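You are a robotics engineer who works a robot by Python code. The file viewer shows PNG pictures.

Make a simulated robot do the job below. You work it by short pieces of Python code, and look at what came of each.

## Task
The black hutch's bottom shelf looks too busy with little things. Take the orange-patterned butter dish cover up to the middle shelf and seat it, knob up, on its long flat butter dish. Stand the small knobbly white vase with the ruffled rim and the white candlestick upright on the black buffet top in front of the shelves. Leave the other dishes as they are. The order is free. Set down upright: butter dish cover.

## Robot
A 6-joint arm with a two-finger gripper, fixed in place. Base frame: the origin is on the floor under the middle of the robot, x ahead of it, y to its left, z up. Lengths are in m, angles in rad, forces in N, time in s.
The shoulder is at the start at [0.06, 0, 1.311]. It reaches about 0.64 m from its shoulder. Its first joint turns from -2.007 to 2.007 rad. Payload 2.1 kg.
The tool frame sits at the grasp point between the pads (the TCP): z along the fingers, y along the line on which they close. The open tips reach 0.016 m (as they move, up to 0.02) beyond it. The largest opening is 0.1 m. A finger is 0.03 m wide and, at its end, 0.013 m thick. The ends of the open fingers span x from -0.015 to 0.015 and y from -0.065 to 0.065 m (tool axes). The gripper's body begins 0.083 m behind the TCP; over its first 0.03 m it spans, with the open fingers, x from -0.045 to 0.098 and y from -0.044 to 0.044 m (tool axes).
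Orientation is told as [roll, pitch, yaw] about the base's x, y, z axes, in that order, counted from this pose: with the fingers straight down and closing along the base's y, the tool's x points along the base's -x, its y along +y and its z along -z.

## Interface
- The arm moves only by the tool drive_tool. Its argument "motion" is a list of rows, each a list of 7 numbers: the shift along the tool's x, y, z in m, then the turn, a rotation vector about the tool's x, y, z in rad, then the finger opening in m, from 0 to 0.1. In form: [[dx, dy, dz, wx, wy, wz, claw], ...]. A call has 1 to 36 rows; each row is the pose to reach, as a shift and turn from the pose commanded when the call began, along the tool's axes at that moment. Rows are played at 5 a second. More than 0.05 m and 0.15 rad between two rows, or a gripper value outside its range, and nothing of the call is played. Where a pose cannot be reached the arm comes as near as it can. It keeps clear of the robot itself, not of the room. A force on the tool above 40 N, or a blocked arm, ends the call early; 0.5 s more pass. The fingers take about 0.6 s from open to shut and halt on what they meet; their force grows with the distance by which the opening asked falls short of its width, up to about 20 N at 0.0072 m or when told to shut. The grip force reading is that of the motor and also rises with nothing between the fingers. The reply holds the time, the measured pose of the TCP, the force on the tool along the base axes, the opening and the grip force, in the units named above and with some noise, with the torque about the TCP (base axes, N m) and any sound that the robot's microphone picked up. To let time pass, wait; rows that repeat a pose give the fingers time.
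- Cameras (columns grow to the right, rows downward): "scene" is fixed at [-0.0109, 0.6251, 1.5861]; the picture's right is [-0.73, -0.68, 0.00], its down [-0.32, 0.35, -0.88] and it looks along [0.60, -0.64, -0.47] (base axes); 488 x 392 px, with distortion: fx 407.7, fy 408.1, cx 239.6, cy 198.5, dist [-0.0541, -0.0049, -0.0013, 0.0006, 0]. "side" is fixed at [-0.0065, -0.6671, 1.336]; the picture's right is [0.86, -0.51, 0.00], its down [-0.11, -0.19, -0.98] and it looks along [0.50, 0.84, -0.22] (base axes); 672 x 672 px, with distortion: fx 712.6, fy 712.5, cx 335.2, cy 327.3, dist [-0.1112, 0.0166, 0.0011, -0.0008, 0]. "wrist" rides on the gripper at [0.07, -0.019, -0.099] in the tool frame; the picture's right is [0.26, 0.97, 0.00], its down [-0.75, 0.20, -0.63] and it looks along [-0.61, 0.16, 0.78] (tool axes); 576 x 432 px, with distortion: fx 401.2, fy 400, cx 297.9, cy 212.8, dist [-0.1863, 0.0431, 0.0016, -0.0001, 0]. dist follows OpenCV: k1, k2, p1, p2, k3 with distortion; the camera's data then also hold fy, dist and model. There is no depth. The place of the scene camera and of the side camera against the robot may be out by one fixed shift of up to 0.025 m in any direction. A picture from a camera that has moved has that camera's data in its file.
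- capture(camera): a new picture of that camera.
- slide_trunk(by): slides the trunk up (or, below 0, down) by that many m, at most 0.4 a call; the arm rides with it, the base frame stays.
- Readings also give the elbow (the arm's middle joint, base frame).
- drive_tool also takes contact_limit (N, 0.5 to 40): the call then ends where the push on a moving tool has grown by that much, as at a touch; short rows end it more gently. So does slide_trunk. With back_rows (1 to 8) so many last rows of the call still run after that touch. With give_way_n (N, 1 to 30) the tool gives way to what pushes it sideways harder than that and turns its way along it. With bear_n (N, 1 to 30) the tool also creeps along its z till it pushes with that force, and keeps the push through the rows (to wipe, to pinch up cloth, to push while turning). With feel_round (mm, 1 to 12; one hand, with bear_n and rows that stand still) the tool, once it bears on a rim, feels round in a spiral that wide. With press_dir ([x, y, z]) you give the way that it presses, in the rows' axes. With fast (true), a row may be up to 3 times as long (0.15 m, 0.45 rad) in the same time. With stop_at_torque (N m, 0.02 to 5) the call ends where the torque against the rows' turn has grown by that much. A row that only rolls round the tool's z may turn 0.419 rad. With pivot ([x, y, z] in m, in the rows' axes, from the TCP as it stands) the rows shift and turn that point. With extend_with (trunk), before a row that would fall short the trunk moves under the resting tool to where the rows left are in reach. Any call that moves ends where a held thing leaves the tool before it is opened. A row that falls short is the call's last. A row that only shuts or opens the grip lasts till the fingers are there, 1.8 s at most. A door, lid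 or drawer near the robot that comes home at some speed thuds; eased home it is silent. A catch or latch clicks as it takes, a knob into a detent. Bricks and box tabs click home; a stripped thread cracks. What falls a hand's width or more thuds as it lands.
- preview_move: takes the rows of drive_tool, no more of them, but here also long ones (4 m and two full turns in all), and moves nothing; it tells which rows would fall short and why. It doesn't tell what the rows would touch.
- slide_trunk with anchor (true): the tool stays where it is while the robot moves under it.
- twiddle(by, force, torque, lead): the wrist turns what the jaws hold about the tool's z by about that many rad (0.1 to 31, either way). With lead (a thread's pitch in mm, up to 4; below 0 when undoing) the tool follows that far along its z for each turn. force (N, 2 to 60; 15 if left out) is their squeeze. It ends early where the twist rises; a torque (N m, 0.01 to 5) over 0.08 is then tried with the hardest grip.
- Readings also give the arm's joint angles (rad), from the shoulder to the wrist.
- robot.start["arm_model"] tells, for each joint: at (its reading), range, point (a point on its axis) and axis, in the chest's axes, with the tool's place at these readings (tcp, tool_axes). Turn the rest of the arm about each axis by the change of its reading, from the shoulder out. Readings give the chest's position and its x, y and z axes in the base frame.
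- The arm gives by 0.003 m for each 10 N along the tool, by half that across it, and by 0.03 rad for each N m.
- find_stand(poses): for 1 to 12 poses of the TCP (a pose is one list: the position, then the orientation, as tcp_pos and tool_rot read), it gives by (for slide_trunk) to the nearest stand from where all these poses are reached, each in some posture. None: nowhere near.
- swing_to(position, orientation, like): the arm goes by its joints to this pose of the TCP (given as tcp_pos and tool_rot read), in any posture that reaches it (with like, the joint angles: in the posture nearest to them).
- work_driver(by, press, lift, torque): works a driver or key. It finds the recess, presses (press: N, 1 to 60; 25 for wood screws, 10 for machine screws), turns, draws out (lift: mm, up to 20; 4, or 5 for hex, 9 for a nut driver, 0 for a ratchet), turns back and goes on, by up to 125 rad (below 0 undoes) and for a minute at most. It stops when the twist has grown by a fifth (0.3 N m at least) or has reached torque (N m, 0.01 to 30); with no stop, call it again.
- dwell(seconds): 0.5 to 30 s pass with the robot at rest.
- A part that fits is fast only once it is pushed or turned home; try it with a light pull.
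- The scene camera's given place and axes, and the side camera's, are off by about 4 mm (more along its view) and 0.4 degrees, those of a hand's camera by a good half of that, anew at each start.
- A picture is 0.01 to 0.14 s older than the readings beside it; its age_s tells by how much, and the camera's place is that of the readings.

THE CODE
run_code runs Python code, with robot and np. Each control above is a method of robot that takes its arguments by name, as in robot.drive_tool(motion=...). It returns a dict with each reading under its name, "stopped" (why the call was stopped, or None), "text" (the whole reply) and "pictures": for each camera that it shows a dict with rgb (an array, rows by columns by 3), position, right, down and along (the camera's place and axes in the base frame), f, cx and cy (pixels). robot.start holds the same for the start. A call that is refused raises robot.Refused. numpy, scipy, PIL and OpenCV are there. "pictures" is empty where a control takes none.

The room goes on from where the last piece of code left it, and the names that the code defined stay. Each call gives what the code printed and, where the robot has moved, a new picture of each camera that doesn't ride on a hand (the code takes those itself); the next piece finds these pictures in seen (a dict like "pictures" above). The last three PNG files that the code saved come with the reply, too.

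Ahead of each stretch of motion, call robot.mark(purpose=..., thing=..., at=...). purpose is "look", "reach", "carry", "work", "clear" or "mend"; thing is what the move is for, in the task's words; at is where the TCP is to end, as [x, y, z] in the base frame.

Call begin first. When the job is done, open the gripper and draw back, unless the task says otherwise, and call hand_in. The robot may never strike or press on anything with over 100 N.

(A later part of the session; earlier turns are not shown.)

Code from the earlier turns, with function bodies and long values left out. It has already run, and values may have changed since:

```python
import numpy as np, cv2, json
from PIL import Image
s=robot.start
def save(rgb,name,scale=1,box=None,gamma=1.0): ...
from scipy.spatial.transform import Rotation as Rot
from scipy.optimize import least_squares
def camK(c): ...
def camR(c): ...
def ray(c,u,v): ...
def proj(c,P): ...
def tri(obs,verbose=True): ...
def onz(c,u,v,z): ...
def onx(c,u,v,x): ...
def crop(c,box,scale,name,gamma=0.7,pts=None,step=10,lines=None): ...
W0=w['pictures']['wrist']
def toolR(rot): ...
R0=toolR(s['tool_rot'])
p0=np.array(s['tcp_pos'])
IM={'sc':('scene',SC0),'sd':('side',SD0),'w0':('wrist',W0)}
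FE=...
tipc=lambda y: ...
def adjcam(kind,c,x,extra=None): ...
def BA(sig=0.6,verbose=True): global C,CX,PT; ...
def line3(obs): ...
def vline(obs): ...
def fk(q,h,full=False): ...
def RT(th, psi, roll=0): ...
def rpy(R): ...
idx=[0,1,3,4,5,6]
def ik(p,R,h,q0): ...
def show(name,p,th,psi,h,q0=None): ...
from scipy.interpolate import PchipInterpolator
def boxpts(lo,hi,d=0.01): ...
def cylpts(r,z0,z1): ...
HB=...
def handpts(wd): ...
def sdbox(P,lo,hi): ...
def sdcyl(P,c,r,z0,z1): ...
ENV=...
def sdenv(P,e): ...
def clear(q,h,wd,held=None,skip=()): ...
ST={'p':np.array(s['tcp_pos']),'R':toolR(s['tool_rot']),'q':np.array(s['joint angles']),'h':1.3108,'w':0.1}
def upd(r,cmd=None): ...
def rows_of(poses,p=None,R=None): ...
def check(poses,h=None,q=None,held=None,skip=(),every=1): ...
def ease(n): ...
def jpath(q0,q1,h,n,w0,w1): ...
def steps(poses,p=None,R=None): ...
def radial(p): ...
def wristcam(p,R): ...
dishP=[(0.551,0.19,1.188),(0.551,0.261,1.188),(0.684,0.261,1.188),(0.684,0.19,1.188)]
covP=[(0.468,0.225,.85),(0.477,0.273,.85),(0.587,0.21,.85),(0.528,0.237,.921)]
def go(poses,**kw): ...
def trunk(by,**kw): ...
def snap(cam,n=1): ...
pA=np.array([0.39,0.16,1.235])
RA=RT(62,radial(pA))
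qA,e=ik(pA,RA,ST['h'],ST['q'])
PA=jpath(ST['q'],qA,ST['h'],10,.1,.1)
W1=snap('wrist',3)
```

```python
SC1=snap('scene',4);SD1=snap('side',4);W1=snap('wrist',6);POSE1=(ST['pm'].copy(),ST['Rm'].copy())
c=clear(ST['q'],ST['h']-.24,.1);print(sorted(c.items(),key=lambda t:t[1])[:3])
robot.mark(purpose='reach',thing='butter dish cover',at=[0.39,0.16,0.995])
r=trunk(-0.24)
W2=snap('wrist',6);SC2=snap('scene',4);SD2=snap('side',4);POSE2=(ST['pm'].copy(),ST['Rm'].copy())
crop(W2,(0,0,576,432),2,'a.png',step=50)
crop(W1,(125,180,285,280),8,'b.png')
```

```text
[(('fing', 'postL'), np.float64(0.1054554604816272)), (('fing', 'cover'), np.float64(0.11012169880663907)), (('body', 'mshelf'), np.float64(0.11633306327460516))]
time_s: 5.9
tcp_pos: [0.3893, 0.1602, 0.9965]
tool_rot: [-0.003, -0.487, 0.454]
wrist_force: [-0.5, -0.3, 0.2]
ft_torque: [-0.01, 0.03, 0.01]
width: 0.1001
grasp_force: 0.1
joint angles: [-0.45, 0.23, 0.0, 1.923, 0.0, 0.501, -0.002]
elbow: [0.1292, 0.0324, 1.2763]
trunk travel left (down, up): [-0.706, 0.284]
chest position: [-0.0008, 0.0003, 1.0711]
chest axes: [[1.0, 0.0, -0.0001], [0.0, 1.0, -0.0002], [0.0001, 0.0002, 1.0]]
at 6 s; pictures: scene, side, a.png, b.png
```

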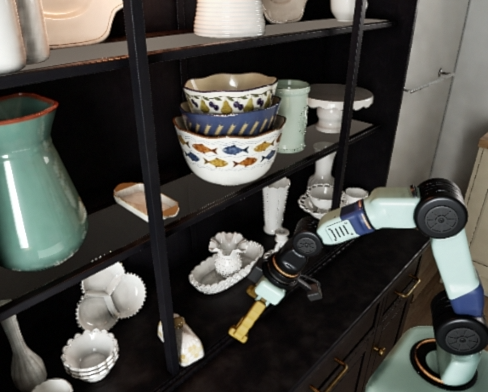

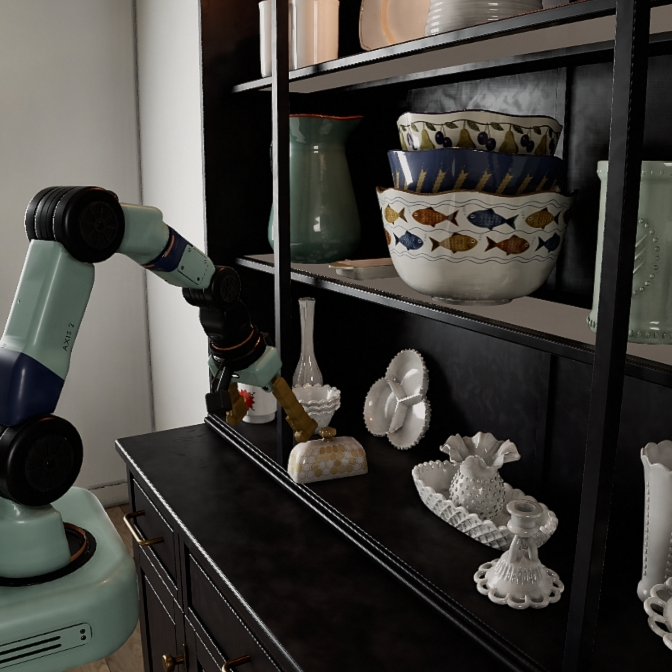

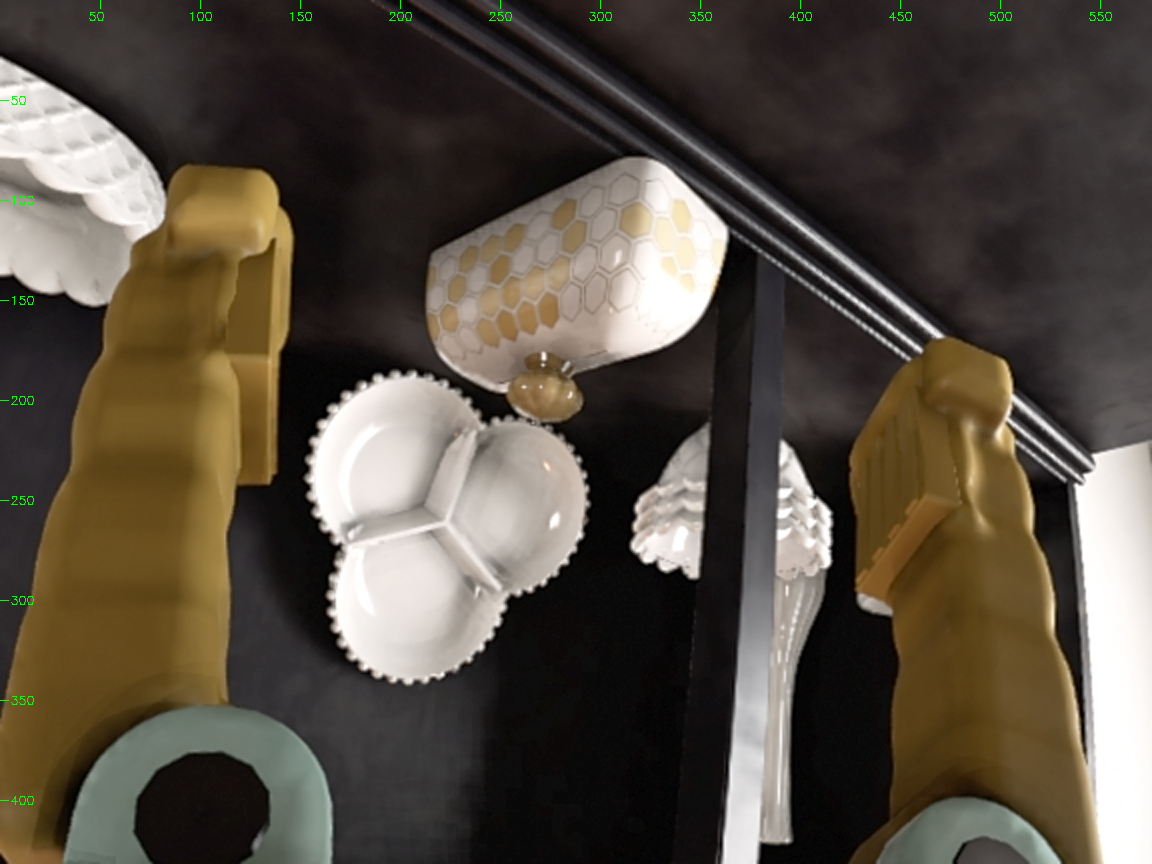

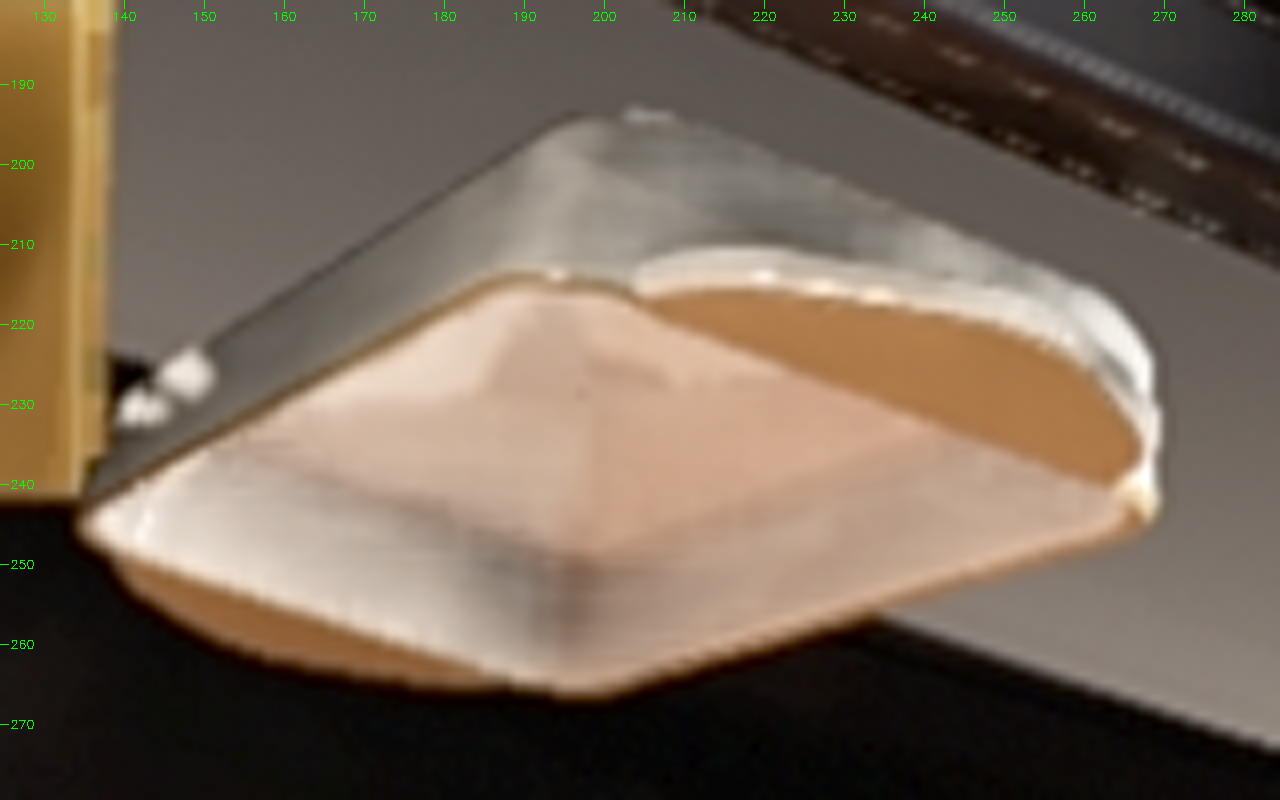

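```python
crop(W2,(200,65,380,225),7,'a.png',gamma=1.0)
a=crop(SD2,(280,415,380,495),12,'b.png',gamma=0.8)
a=crop(W1,(235,80,285,120),10,None,gamma=1.5);b=crop(W2,(200,240,250,280),10,None,gamma=1.5);c=crop(W1,(440,75,490,115),10,None,gamma=1)
d=crop(W0,(262,238,312,278),10,None,gamma=1.5);e=crop(SD2,(375,380,425,420),10,None,gamma=1.2);f=crop(SC2,(85,275,135,315),10,None,gamma=1.8)
Image.fromarray(np.vstack([np.hstack([a,b,c]),np.hstack([d,e,f])])).save('c.png')
```

```text
at 6 s; pictures: a.png, b.png, c.png
```

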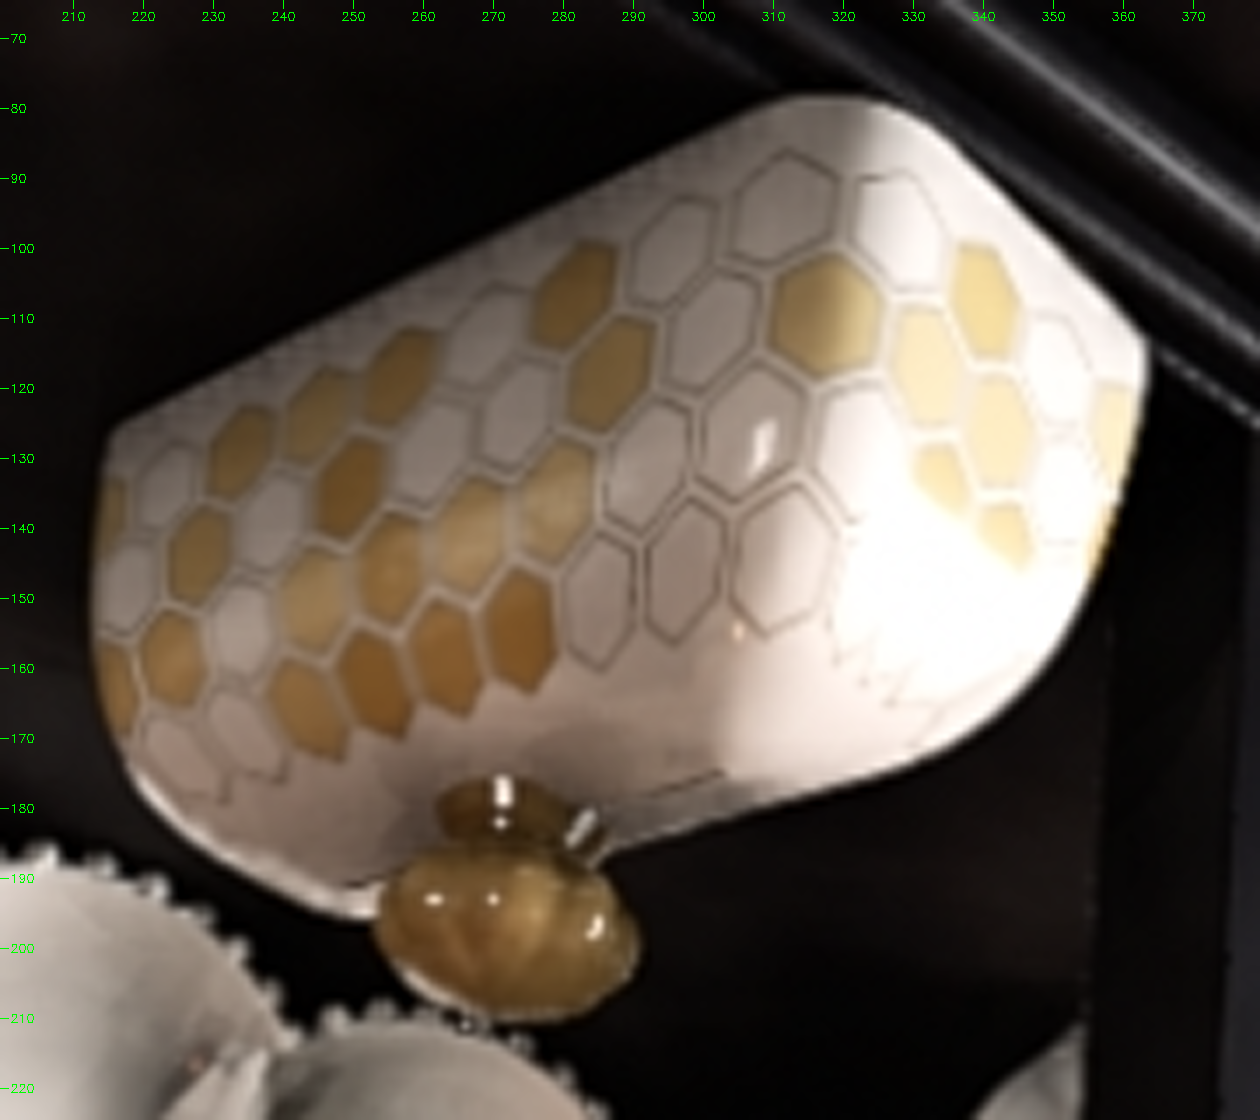

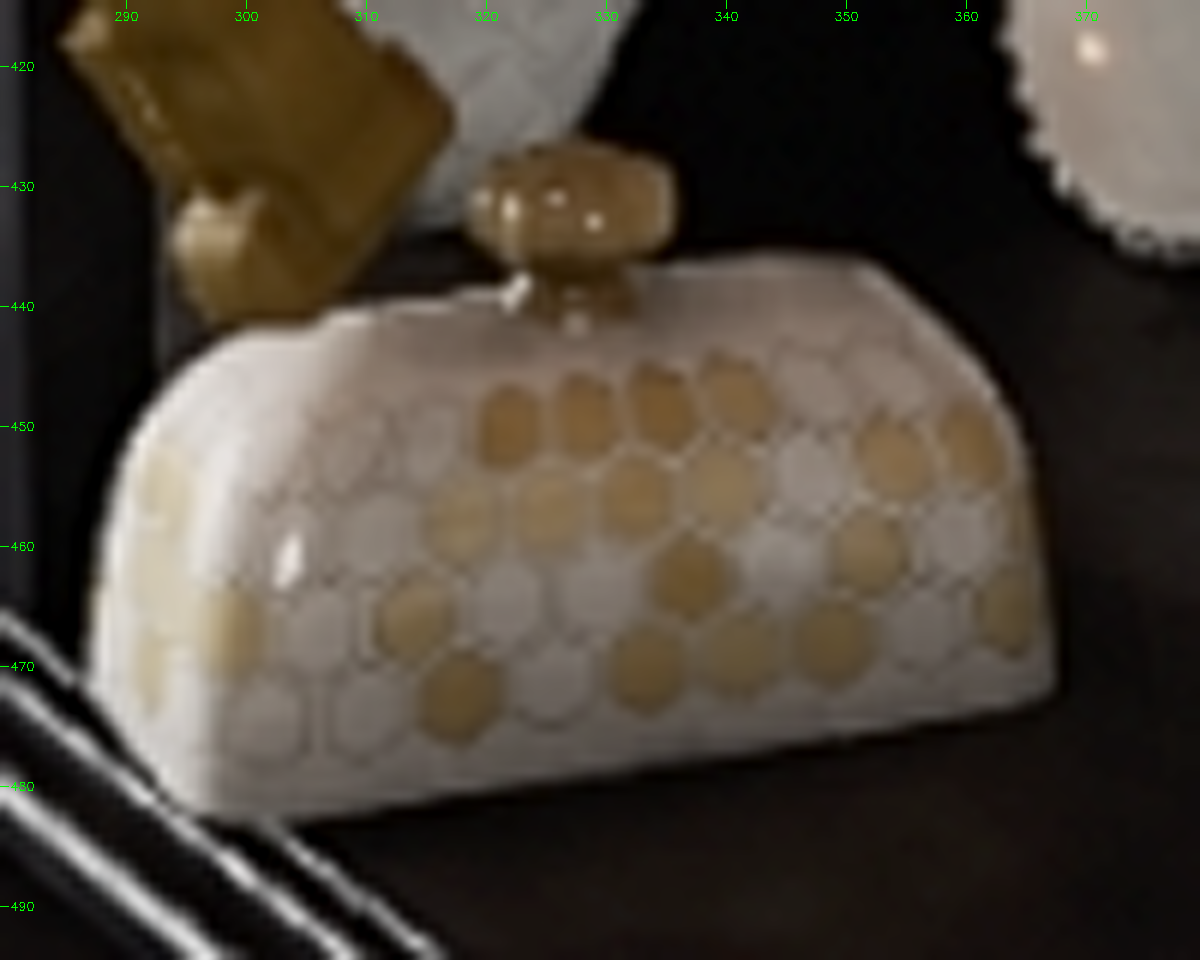

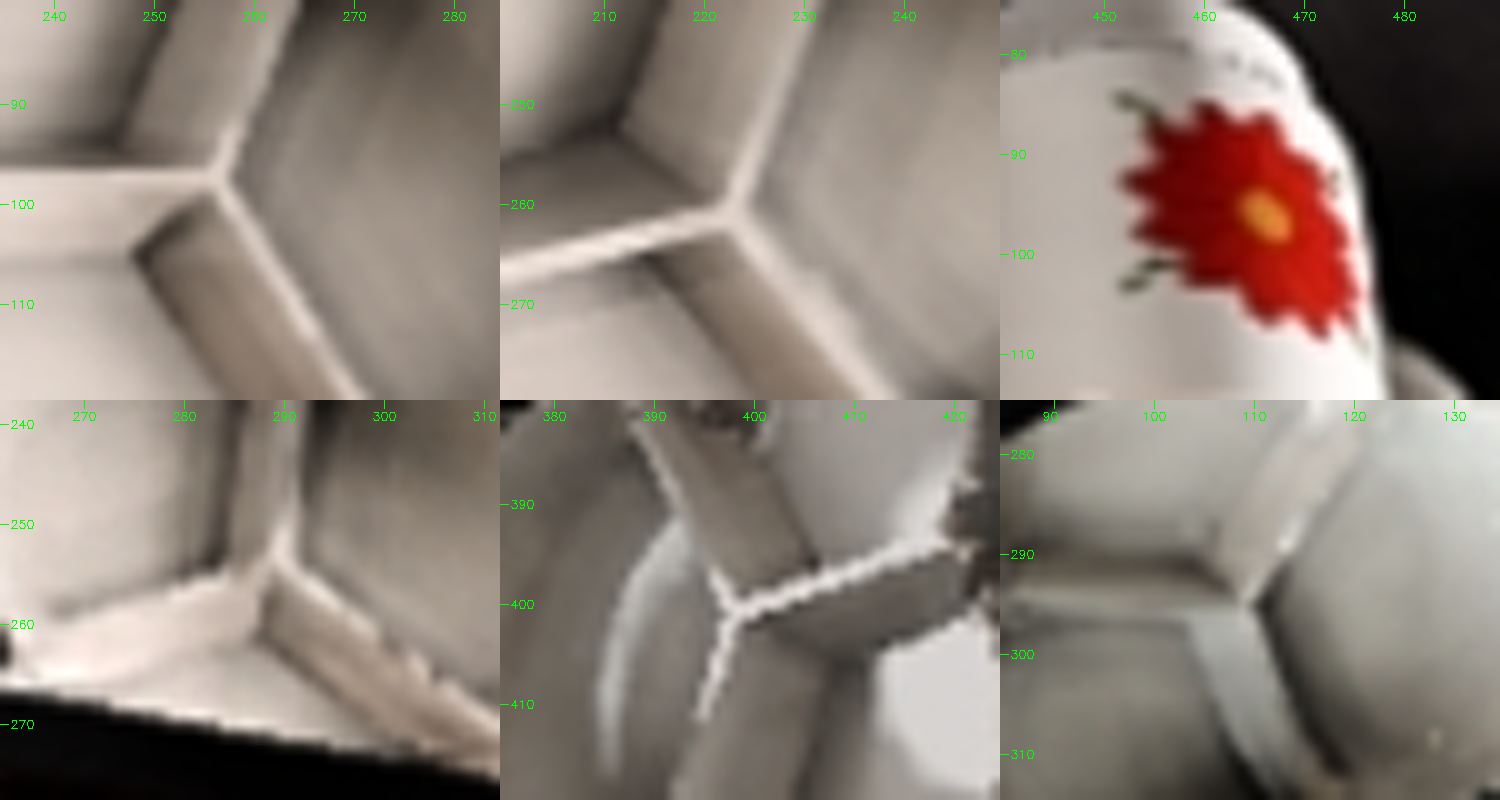

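```python
IM['w1']=('wrist',W1);IM['w2']=('wrist',W2)
FE['ydish']=[('sc',109,295.5),('sd',398.3,401),('w0',289.3,254),('w1',256.3,97.3),('w2',222.6,261)]
FE['flower'].append(('w1',466,96.2));FE['knob'].append(('w2',272,197.5))
FE['dot']=[('w0',252.3,324.2),('w1',197.3,228.6)]
for i,(a,b) in enumerate([((317.8,472.5),(281.7,106.3)),((333.3,470),(256.5,118.2)),((348.7,468),(234,129)),((298.5,467),(317.5,109.5)),((313.8,466.2),(286.6,118)),((336.8,462.5),(249.5,133.8)),((351.8,460.5),(228,143.5)),((322,450),(274,154.5)),((334.7,448.2),(253,162))]):
    FE['hex%d'%i]=[('sd',*a),('w2',*b)]
for k in('dishtip','dishC1','dishC2'): FE.pop(k)
BA()
# cover base: edges on plane z
for z in (0.848,0.851,0.854):
    L=np.array([onz(C['w2'],u,v,z) for u,v in [(220,123),(260,103),(300,83.3)]]);E=np.array([onz(C['w2'],u,v,z) for u,v in [(337,86),(350,99),(360,108.5)]])
    S=np.array([onz(C['sd'],u,v,z) for u,v in [(305,482.7),(335,478.3),(362,473.7)]])
    ang=lambda A:np.degrees(np.arctan2(*(A[-1]-A[0])[[1,0]]))
    print(z,'long w2',L[0],L[-1],ang(L[::-1]),'end',E[0],E[-1],ang(E),'side',S[0],S[-1],ang(S))
a=crop(SC2,(100,165,200,235),10,None,gamma=.9);b=crop(SD2,(315,245,415,295),10,None,gamma=.9)
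Image.fromarray(np.vstack([a,b])).save('a.png')
```

```text
[[ 0.0046 -0.0044 -0.0139]
 [-0.0005 -0.003  -0.0022]
 [-0.0007 -0.0046 -0.0028]
 [ 0.0007  0.0028  0.0017]
 [-0.0053  0.0002  0.0009]
 [-0.0003  0.0003 -0.0002]
 [-0.0006 -0.0001 -0.0003]]
knob [0.5262 0.2374 0.9258] sd [0.0016 0.0019 0.0015] [('sc', (0.0, -0.4)), ('sd', (-0.4, -0.1)), ('w0', (-0.2, 0.9)), ('w2', (0.1, -0.3))]
candletop [ 0.5513 -0.157   0.9587] sd [0.002  0.0022 0.0019] [('sc', (0.3, 0.3)), ('sd', (-0.0, 0.0)), ('w0', (-0.0, 0.3))]
corner [0.2835 0.6124 0.8324] sd [0.0017 0.0033 0.0028] [('sd', (-0.1, 0.0)), ('w0', (-0.1, 0.1))]
ydish [0.7051 0.2962 0.9287] sd [0.0019 0.0021 0.0017] [('sc', (-0.1, -0.2)), ('sd', (-0.2, -0.1)), ('w0', (-0.1, -0.4)), ('w1', (0.1, 0.5)), ('w2', (-0.2, -0.4))]
flower [0.5019 0.5026 0.9066] sd [0.0017 0.0027 0.0024] [('sd', (-0.1, 0.1)), ('w0', (-0.1, 0.0)), ('w1', (0.0, 0.1))]
hand1 [0.265  0.4995 0.728 ] sd [0.0017 0.0029 0.0028] [('sd', (0.1, -0.0)), ('w0', (0.1, -0.1))]
hand2 [0.263  0.3894 0.7334] sd [0.0022 0.0027 0.0027] [('sd', (1.4, -0.2)), ('w0', (0.6, -1.5))]
dot [0.6184 0.2241 1.1729] sd [0.003  0.002  0.0019] [('w0', (-0.3, 0.2)), ('w1', (0.2, -0.1))]
hex0 [0.496  0.2139 0.8721] sd [0.0021 0.002  0.0021] [('sd', (-0.2, 0.2)), ('w2', (-0.1, 0.1))]
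hex1 [0.5208 0.209  0.8726] sd [0.0022 0.002  0.002 ] [('sd', (-0.1, 0.2)), ('w2', (-0.0, 0.1))]
hex2 [0.5463 0.2045 0.8723] sd [0.0022 0.002  0.002 ] [('sd', (0.1, -0.1)), ('w2', (0.0, -0.1))]
hex3 [0.4687 0.225  0.8831] sd [0.0021 0.0022 0.0022] [('sd', (-0.1, 0.2)), ('w2', (-0.1, 0.1))]
hex4 [0.4912 0.2166 0.8833] sd [0.0022 0.0021 0.0021] [('sd', (0.2, -0.3)), ('w2', (0.1, -0.1))]
hex5 [0.5274 0.2093 0.8836] sd [0.0022 0.002  0.002 ] [('sd', (-0.0, 0.1)), ('w2', (-0.0, 0.0))]
hex6 [0.5521 0.2049 0.8834] sd [0.0023 0.002  0.0019] [('sd', (0.0, -0.1)), ('w2', (0.0, -0.0))]
hex7 [0.5084 0.2221 0.9036] sd [0.0023 0.0022 0.002 ] [('sd', (-0.1, 0.1)), ('w2', (-0.0, 0.1))]
hex8 [0.5285 0.2175 0.9041] sd [0.0023 0.0021 0.0019] [('sd', (-0.0, 0.1)), ('w2', (-0.0, 0.1))]
sc [1.3 0.6]
sc [-1.8  0.3]
sd [-0.1 -0.7]
sd [ 0.5 -0.4]
0.848 long w2 [0.5813 0.2053 0.848 ] [0.4902 0.2223 0.848 ] -10.598428720133349 end [0.4722 0.2429 0.848 ] [0.4773 0.2729 0.848 ] 80.35589888025616 side [0.4869 0.2381 0.848 ] [0.5818 0.221  0.848 ] -10.185549974157013
0.851 long w2 [0.5772 0.2037 0.851 ] [0.4874 0.2205 0.851 ] -10.598428720133366 end [0.4696 0.2407 0.851 ] [0.4747 0.2703 0.851 ] 80.35589888025609 side [0.4838 0.2323 0.851 ] [0.5781 0.2154 0.851 ] -10.185549974156983
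0.854 long w2 [0.573  0.2021 0.854 ] [0.4847 0.2187 0.854 ] -10.598428720133345 end [0.4671 0.2386 0.854 ] [0.4721 0.2677 0.854 ] 80.35589888025608 side [0.4807 0.2266 0.854 ] [0.5745 0.2098 0.854 ] -10.185549974157079
at 6 s; pictures: a.png
```

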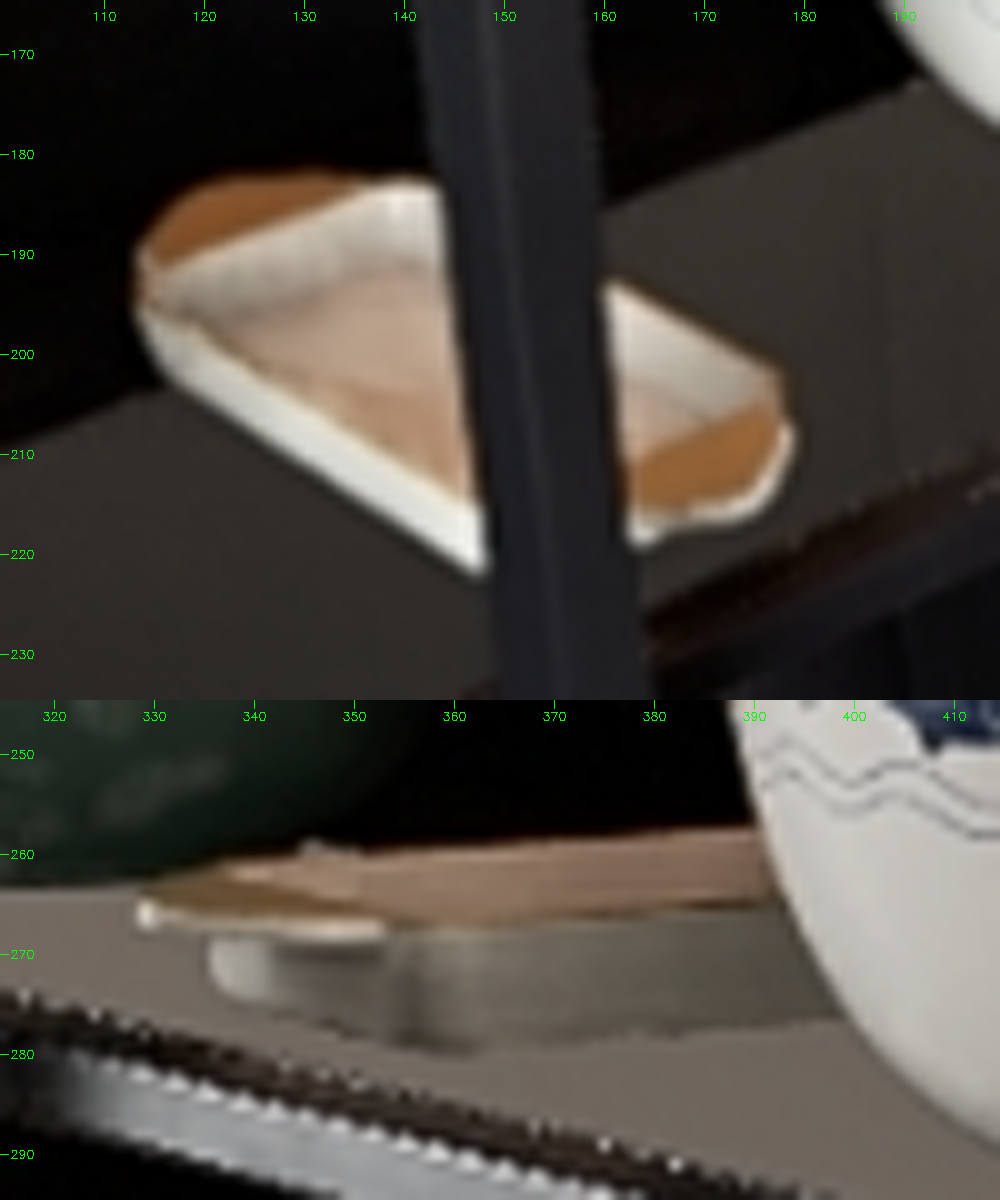

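```python
DE={'w0':{'f':[(245,301.8),(260,304.3),(278,307.7)],'b':[(227,355.2),(242,357.6),(257,360)],'r':[(230.5,308),(225,329),(220.2,347)],'l':[(286,318),(277.5,338),(270,354)]},
'w1':{'f':[(208,218.5),(235,229.5),(260,239.3)],'b':[(143,249.7),(162,256),(182,262.5)],'r':[(140,240.5),(160,228.3),(182,215.7)],'l':[(205,265.5),(232,256.5),(262,247)]},
'sc':{'b':[(117,191),(125,187.3),(134,183.7)],'f':[(164,210.7),(174,205.7)],'r':[(162,192.7),(175,200.3)],'l':[(120,198.3),(133,206.7),(145,214)]},
'sd':{'l':[(352,259.7),(385,257.3)],'r':[(362,267.3),(390,265.3)]}}
def rect(x):
    cx,cy,z,yaw,a,b=x;R=Rot.from_euler('z',yaw).as_matrix();P=lambda u,v:np.array([cx,cy,z])+R@[u,v,0]
    return {'f':(P(-a,-b),P(-a,b)),'b':(P(a,-b),P(a,b)),'r':(P(-a,-b),P(a,-b)),'l':(P(-a,b),P(a,b))}
def edgeres(c,A,B,u,v):
    o,d=ray(c,u,v);n=np.cross(A-o,B-o);return d@n/np.linalg.norm(n)*c['f']
def fitdish(keys):
    f=lambda x:[edgeres(C[k],*rect(x)[e],u,v) for k in keys for e,pts in DE[k].items() for u,v in pts]
    r=least_squares(f,[.617,.225,1.19,0,.065,.035]);print(keys,r.x,'yaw',np.degrees(r.x[3]).round(2),'rms',np.std(r.fun).round(2));return r.x
fitdish(['w0','w1']);fitdish(['sc','sd']);fitdish(['w0','sc']);DX=fitdish(list(DE))
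print('dish bottom', [onz(C['w1'],u,v,z) for z in(1.168,1.171,1.174) for u,v in [(170,209.5)]], [onz(C['sd'],380,278,z) for z in(1.168,1.171,1.174)])
print('floor corner',tri([(C['w1'],197,249),(C['w0'],262,348.5)]))
print('knob dia',np.linalg.norm(PT['knob']-C['w2']['position'])*38/401, 'neck base',tri([(C['w2'],273.5,182),(C['sd'],327.5,439.3)]))
```

```text
['w0', 'w1'] [ 0.6177  0.2243  1.1887 -0.008   0.0674  0.0368] yaw -0.46 rms 0.23
['sc', 'sd'] [ 0.6182  0.2217  1.1877 -0.0215  0.0687  0.0367] yaw -1.23 rms 0.37
['w0', 'sc'] [ 0.6155  0.2241  1.1899 -0.0155  0.0672  0.0366] yaw -0.89 rms 0.3
['w0', 'w1', 'sc', 'sd'] [ 0.6178  0.2242  1.1886 -0.0081  0.0675  0.0367] yaw -0.46 rms 0.45
dish bottom [array([0.6115, 0.1933, 1.168 ]), array([0.6039, 0.1909, 1.171 ]), array([0.5963, 0.1886, 1.174 ])] [array([0.5914, 0.1925, 1.168 ]), array([0.58  , 0.1759, 1.171 ]), array([0.5686, 0.1594, 1.174 ])]
[0.674  0.2501 1.174 ] [array([-0.5,  0.2]), array([ 0.3, -0.2])]
floor corner [0.674  0.2501 1.174 ]
[0.5271 0.237  0.9127] [array([ 0. , -0.1]), array([ 0. , -0.1])]
knob dia 0.02787472935926746 neck base [0.5271 0.237  0.9127]
at 6 s; pictures: none, as the robot has not moved
```

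```python
ENV['bshelf']=('b',(.455,-.62,0),(.8,.62,.86));ENV['mshelf']=('b',(.513,-.6,1.148),(.75,.6,1.169));ENV['buffet']=('b',(.282,-.62,0),(.8,.62,.835))
ENV['cover']=('b',(.47,.21,.85),(.585,.265,.908))
KNOB=np.array([0.5265,0.2373,0.9258]);KOFF=np.array([0.005,0,0.010])
def wpath(qs,h,n,ws,ts=None):
    qs=np.array(qs)
    if ts is None:
        P=[fk(q,h) for q in qs];d=[np.linalg.norm(P[i+1][0]-P[i][0])+0.2*Rot.from_matrix(P[i][1].T@P[i+1][1]).magnitude() for i in range(len(P)-1)]
        ts=np.r_[0,np.cumsum(d)]/np.sum(d)
    f=PchipInterpolator(ts,qs);return [(*fk(f(t),h),float(np.interp(t,ts,ws))) for t in ease(n)]
for psi in (12,15,18):
    R=RT(27,psi);p=KNOB-R@KOFF;print('psi',psi)
    check([(p,R,0.05)],q=[-.6,1,0,1.5,.6,-.6,-.4],skip=[('fing','cover')])
    R=RT(27,psi+10);p=np.array([.6178,.224,1.2395])-R@KOFF
    check([(p,R,0.05),(p+[0,0,.028],R,.03)],h=1.29,q=[-.4,1,0,.8,0,.2,0])
```

```text
psi 12
0 [0.52  0.236 0.935] [-0.63  0.91  1.62  0.74 -0.57 -0.45] e0.0000 ('fing', 'postL') 0.009
worst [(('fing', 'postL'), 0.009), (('body', 'postL'), 0.022), (('cam', 'cover'), 0.047), (('cam', 'buffet'), 0.048), (('cam', 'bshelf'), 0.049), (('body', 'cover'), 0.05)]
0 [0.612 0.222 1.248] [-0.38  0.98  0.94  0.01  0.13 -0.01] e0.0000 ('cam', 'dish') 0.024
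1 [0.612 0.222 1.276] [-0.38  0.94  0.86  0.    0.24 -0.01] e0.0000 ('body', 'bowl') 0.027
worst [(('cam', 'dish'), 0.024), (('body', 'bowl'), 0.027), (('fing', 'bowl'), 0.027), (('cam', 'bowl'), 0.027), (('neck', 'bowl'), 0.027), (('cam', 'mshelf'), 0.028)]
psi 15
0 [0.52  0.236 0.935] [-0.6   0.89  1.65  0.59 -0.56 -0.36] e0.0000 ('fing', 'postL') 0.010
worst [(('fing', 'postL'), 0.01), (('body', 'postL'), 0.025), (('cam', 'bshelf'), 0.045), (('cam', 'cover'), 0.046), (('cam', 'buffet'), 0.048), (('body', 'cover'), 0.05)]
0 [0.612 0.221 1.248] [-0.36  0.98  0.93  0.49  0.15 -0.53] e0.0000 ('neck', 'bowl') 0.021
1 [0.612 0.221 1.276] [-0.36  0.95  0.85  0.29  0.25 -0.32] e0.0000 ('neck', 'bowl') 0.021
worst [(('neck', 'bowl'), 0.021), (('body', 'bowl'), 0.022), (('cam', 'bowl'), 0.022), (('fing', 'bowl'), 0.022), (('cam', 'dish'), 0.024), (('cam', 'mshelf'), 0.028)]
psi 18
0 [0.52  0.235 0.935] [-0.57  0.88  1.67  0.45 -0.55 -0.27] e0.0000 ('fing', 'postL') 0.011
worst [(('fing', 'postL'), 0.011), (('body', 'postL'), 0.029), (('cam', 'bshelf'), 0.042), (('cam', 'cover'), 0.046), (('cam', 'buffet'), 0.048), (('body', 'cover'), 0.05)]
0 [0.612 0.221 1.248] [-0.33  0.99  0.91  0.77  0.2  -0.84] e0.0000 ('neck', 'bowl') 0.015
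1 [0.612 0.221 1.276] [-0.33  0.96  0.83  0.51  0.29 -0.57] e0.0000 ('neck', 'bowl') 0.015
worst [(('neck', 'bowl'), 0.015), (('body', 'bowl'), 0.016), (('cam', 'bowl'), 0.016), (('fing', 'bowl'), 0.018), (('wrist', 'bowl'), 0.019), (('cam', 'dish'), 0.027)]
at 6 s; pictures: none, as the robot has not moved
```

```python
RG1=RT(27,12);pG1=KNOB-RG1@KOFF
hd=lambda psi:np.array([np.cos(np.radians(psi)),np.sin(np.radians(psi)),0])
h=ST['h']
pm=np.array([0.435,0.19,0.965]);qm,e=ik(pm,RT(36,radial(pm)),h,ST['q']);print(qm,e)
pP=pG1-0.04*hd(12)+[0,0,0.008];qP,e=ik(pP,RG1,h,[-.6,1,0,1.5,.6,-.6,-.4]);print(qP,e)
PB=wpath([ST['q'],qm,qP],h,13,[.1,.07,.046]);PB[-1]=(pP,RG1,.046)
print(steps(PB));check(PB)
print(robot.preview_move(motion=rows_of(PB))['text'])
```

```text
[-0.4713  0.4322  0.      2.2099  0.0027 -0.443  -0.0019] 1.2901059212302426e-09
[-0.6871  0.7728  0.      1.8801  0.701  -0.6885 -0.3469] 2.144359778170526e-13
(np.float64(0.0137), 0.0805)
0 [0.396 0.162 0.99 ] [-0.45  0.24  1.98  0.    0.39 -0.  ] e0.0000 ('fing', 'postL') 0.099
1 [0.402 0.165 0.983] [-0.45  0.25  2.04  0.    0.25 -0.  ] e0.0000 ('fing', 'postL') 0.092
2 [0.409 0.169 0.978] [-0.45  0.27  2.1   0.    0.1  -0.  ] e0.0000 ('fing', 'postL') 0.084
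3 [0.417 0.174 0.974] [-0.46  0.3   2.15  0.   -0.06 -0.  ] e0.0000 ('fing', 'postL') 0.075
4 [0.424 0.179 0.972] [-0.46  0.34  2.18  0.   -0.21 -0.  ] e0.0000 ('fing', 'postL') 0.067
5 [0.43  0.185 0.97 ] [-0.46  0.38  2.2   0.   -0.34 -0.  ] e0.0000 ('fing', 'postL') 0.060
6 [0.435 0.19  0.965] [-0.47  0.43  2.21  0.   -0.44 -0.  ] e0.0000 ('fing', 'postL') 0.054
7 [0.441 0.196 0.961] [-0.49  0.48  2.19  0.04 -0.52 -0.02] e0.0000 ('fing', 'postL') 0.046
8 [0.452 0.204 0.96 ] [-0.52  0.55  2.15  0.16 -0.58 -0.08] e0.0000 ('fing', 'postL') 0.034
9 [0.464 0.211 0.958] [-0.57  0.61  2.08  0.3  -0.63 -0.15] e0.0000 ('fing', 'postL') 0.027
10 [0.473 0.217 0.954] [-0.61  0.67  2.01  0.46 -0.67 -0.23] e0.0000 ('fing', 'postL') 0.021
11 [0.478 0.222 0.949] [-0.66  0.73  1.94  0.59 -0.68 -0.29] e0.0000 ('fing', 'postL') 0.017
12 [0.481 0.228 0.943] [-0.69  0.77  1.88  0.7  -0.69 -0.35] e0.0000 ('fing', 'cover') 0.012
worst [(('fing', 'cover'), 0.012), (('fing', 'postL'), 0.013), (('cam', 'buffet'), 0.056), (('body', 'postL'), 0.057), (('fing', 'bshelf'), 0.06), (('fing', 'buffet'), 0.085)]
every row is in reach
at 6 s; pictures: scene, side
```

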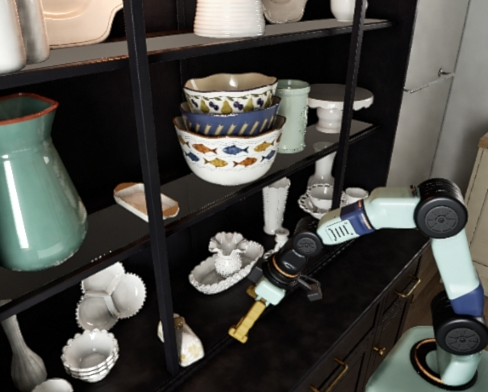

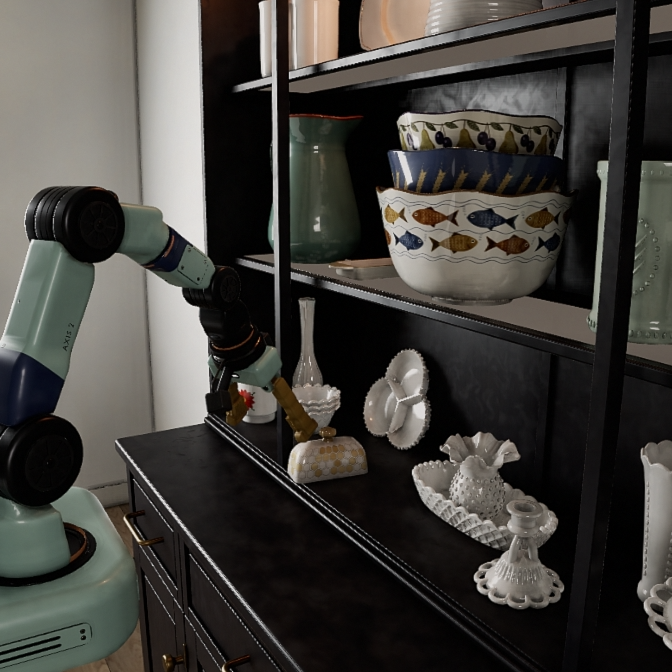

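```python
PB=[(p,R,float(np.interp(i,[-1,5],[.1,.046]))) for i,(p,R,_) in enumerate(PB)]
robot.mark(purpose='reach',thing='butter dish cover',at=pP.tolist())
r=go(PB)
W3=snap('wrist',6);SC3=snap('scene',4);SD3=snap('side',4);POSE3=(ST['pm'].copy(),ST['Rm'].copy())
c3=adjcam('wrist',W3,CX)
crop(W3,(0,0,576,432),2,'a.png',step=50,pts=proj(c3,[KNOB,PT['ydish'],ST['pm']+ST['Rm']@KOFF]))
crop(SD3,(220,370,380,500),7,'b.png',gamma=.6)
print(proj(c3,[KNOB,PT['ydish']]))
```

```text
time_s: 8.9
tcp_pos: [0.4807, 0.2265, 0.9433]
tool_rot: [-0.001, -1.101, 0.213]
wrist_force: [-1.1, -0.5, 0.1]
ft_torque: [-0.01, -0.02, -0.03]
width: 0.0455
grasp_force: 0.1
joint angles: [-0.681, 0.768, 0.0, 1.89, 0.682, -0.691, -0.335]
elbow: [0.1955, 0.1104, 1.2092]
joints allow a turn about the tool's z of: [3.316, -2.618]
trunk travel left (down, up): [-0.706, 0.284]
chest position: [-0.0009, 0.0004, 1.0712]
chest axes: [[1.0, 0.0, 0.0], [0.0, 1.0, -0.0003], [0.0, 0.0003, 1.0]]
err [-0.0002 -0.0011  0.0005] [-0.0001 -0.0015  0.0027]
[[295.1829 130.9201]
 [293.0339 134.7008]]
at 9 s; pictures: scene, side, a.png, b.png
```

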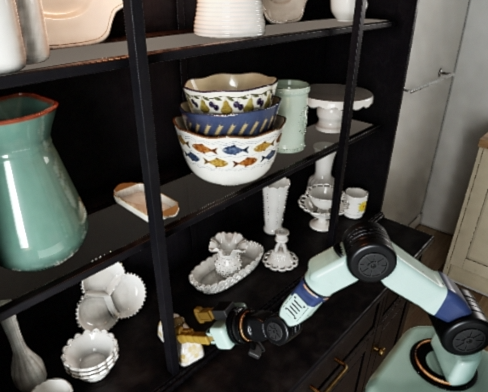

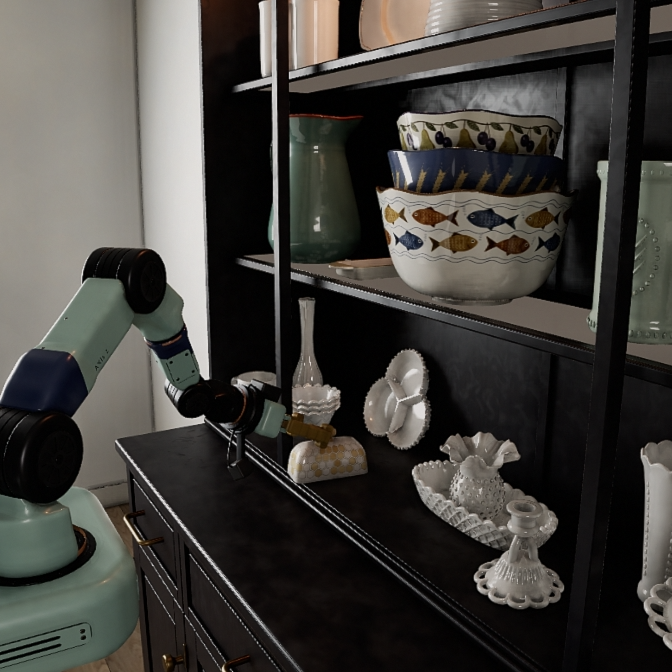

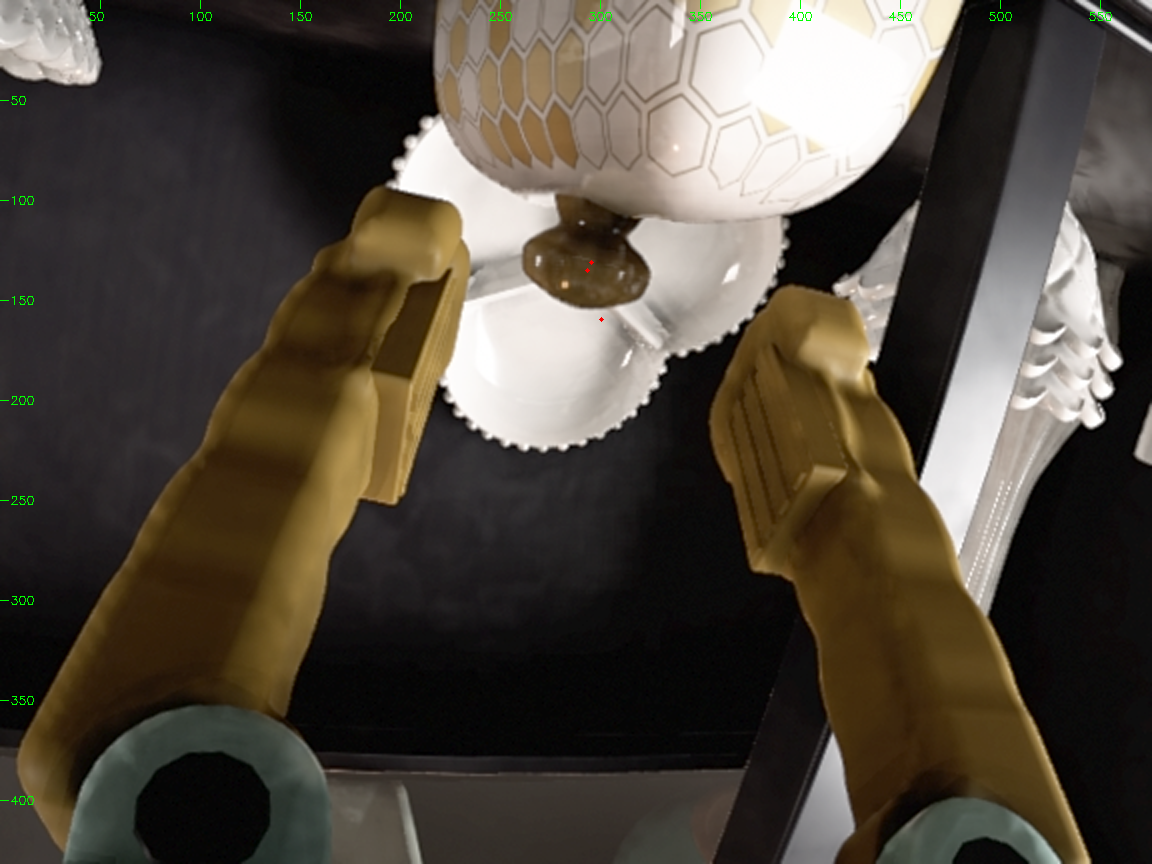

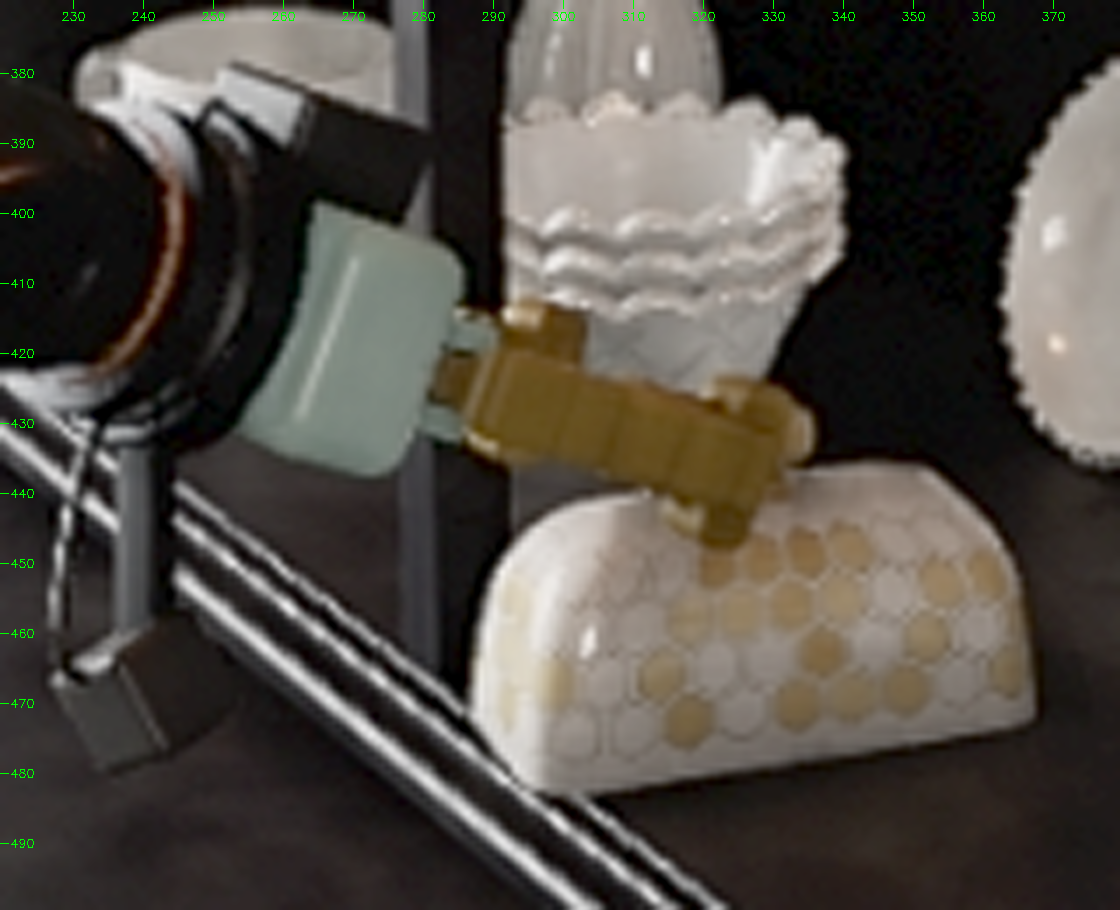

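```python
IM['w3']=('wrist',W3)
FE['knob'].append(('w3',293,133));FE['hex7'].append(('w3',280.7,68.5));FE['hex8'].append(('w3',255,70))
BA(verbose=False);print(CX.reshape(-1,3))
for n in('knob','hex7','hex8','dot'):print(n,PT[n],[(k,np.round(proj(C[k],PT[n])[0]-[u,v],1)) for k,u,v in FE[n]])
DX=fitdish(list(DE))
pm_,Rm_=POSE3
L=[]
for sg in(-1,1):
    y=sg*0.0228
    L.append(proj(C['w3'],[pm_+Rm_@np.array([x,y,z]) for x,z in [(.015,.02),(.015,.008),(.009,.008),(.009,-.015),(-.009,-.015),(-.009,.008),(-.015,.008),(-.015,.02),(.015,.02)]]))
crop(W3,(150,20,460,300),4,'a.png',step=20,lines=L,pts=proj(C['w3'],[PT['knob'],PT['hex7'],PT['hex8']]),gamma=.6)
```

```text
[[ 0.0051 -0.004  -0.014 ]
 [ 0.0001 -0.0036 -0.0027]
 [-0.0009 -0.0071 -0.0019]
 [ 0.0001  0.0033  0.002 ]
 [-0.0047  0.0001 -0.0003]
 [-0.0001  0.0001 -0.001 ]
 [-0.0019  0.0016 -0.0011]]
knob [0.5245 0.2359 0.9263] [('sc', array([ 0.2, -0.4])), ('sd', array([-0.4,  0. ])), ('w0', array([-0.3,  0.8])), ('w2', array([ 0.1, -0.2])), ('w3', array([ 0.1, -0. ]))]
hex7 [0.5057 0.2198 0.9051] [('sd', array([-0.3, -0. ])), ('w2', array([-0.3,  0.1])), ('w3', array([ 0.1, -0. ]))]
hex8 [0.5256 0.215  0.9055] [('sd', array([-0.3,  0.1])), ('w2', array([-0.5, -0.2])), ('w3', array([0.2, 0.1]))]
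dot [0.6175 0.223  1.1728] [('w0', array([-0.3,  0.2])), ('w1', array([ 0.2, -0.1]))]
['w0', 'w1', 'sc', 'sd'] [ 0.6167  0.223   1.1885 -0.0102  0.0673  0.0366] yaw -0.59 rms 0.46
at 9 s; pictures: a.png
```

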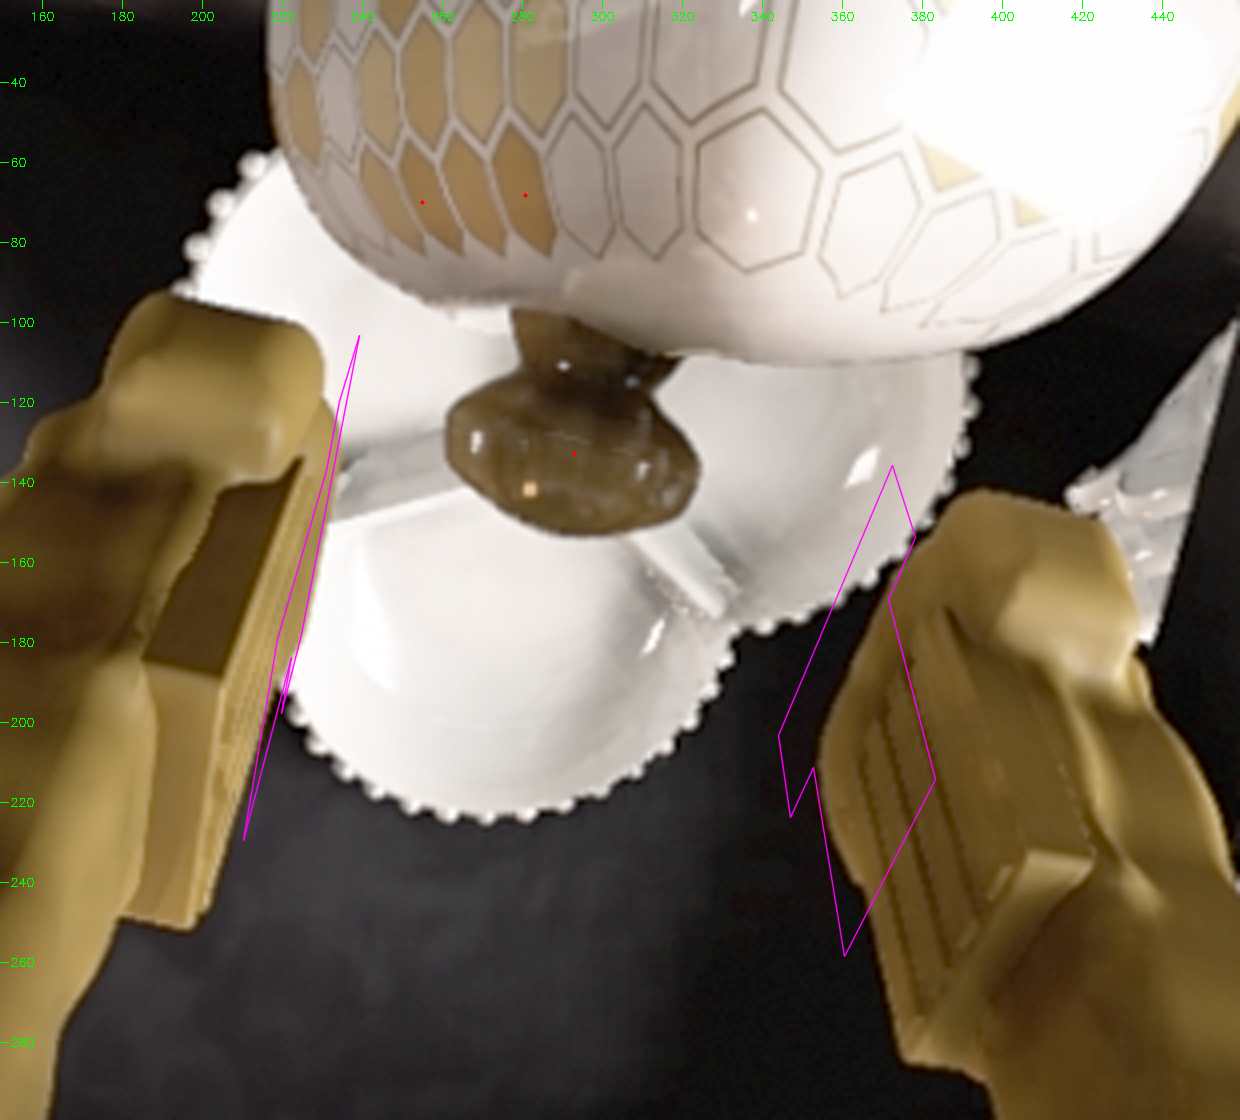

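```python
KNOB=np.array([0.525,0.2363,0.9262]);pG1=KNOB-RG1@KOFF
ps=ST['p'].copy()
PC=[(ps+(pG1-ps)*t+np.array([0,0,0.003*np.sin(np.pi*t)]),RG1,0.046) for t in ease(5)]+[(pG1,RG1,0.0)]
robot.mark(purpose='reach',thing='butter dish cover',at=pG1.tolist())
r=go(PC,contact_limit=8)
W4=snap('wrist',6);SC4=snap('scene',4);SD4=snap('side',4);POSE4=(ST['pm'].copy(),ST['Rm'].copy())
c4=adjcam('wrist',W4,CX)
crop(W4,(0,0,576,432),2,'a.png',step=50,pts=proj(c4,[PT['knob'],PT['hex7'],PT['hex8']]))
crop(SD4,(250,385,380,500),8,'b.png',gamma=.6,pts=proj(C['sd'],[PT['hex%d'%i] for i in range(9)]))
```

```text
time_s: 11.9
tcp_pos: [0.5197, 0.2342, 0.9355]
tool_rot: [0.001, -1.101, 0.212]
wrist_force: [-0.2, 0.4, 0.2]
ft_torque: [0.05, -0.02, -0.06]
width: 0.0243
grasp_force: 20.4
joint angles: [-0.627, 0.901, 0.0, 1.635, 0.714, -0.581, -0.429]
elbow: [0.2131, 0.1113, 1.1831]
joints allow a turn about the tool's z of: [3.316, -2.443]
trunk travel left (down, up): [-0.706, 0.284]
chest position: [-0.0009, 0.0003, 1.0712]
chest axes: [[1.0, 0.0, 0.0], [0.0, 1.0, -0.0001], [0.0, 0.0001, 1.0]]
err [ 0.0012 -0.0007  0.0003] [ 0.0007 -0.0013  0.0035]
at 12 s; pictures: scene, side, a.png, b.png
```

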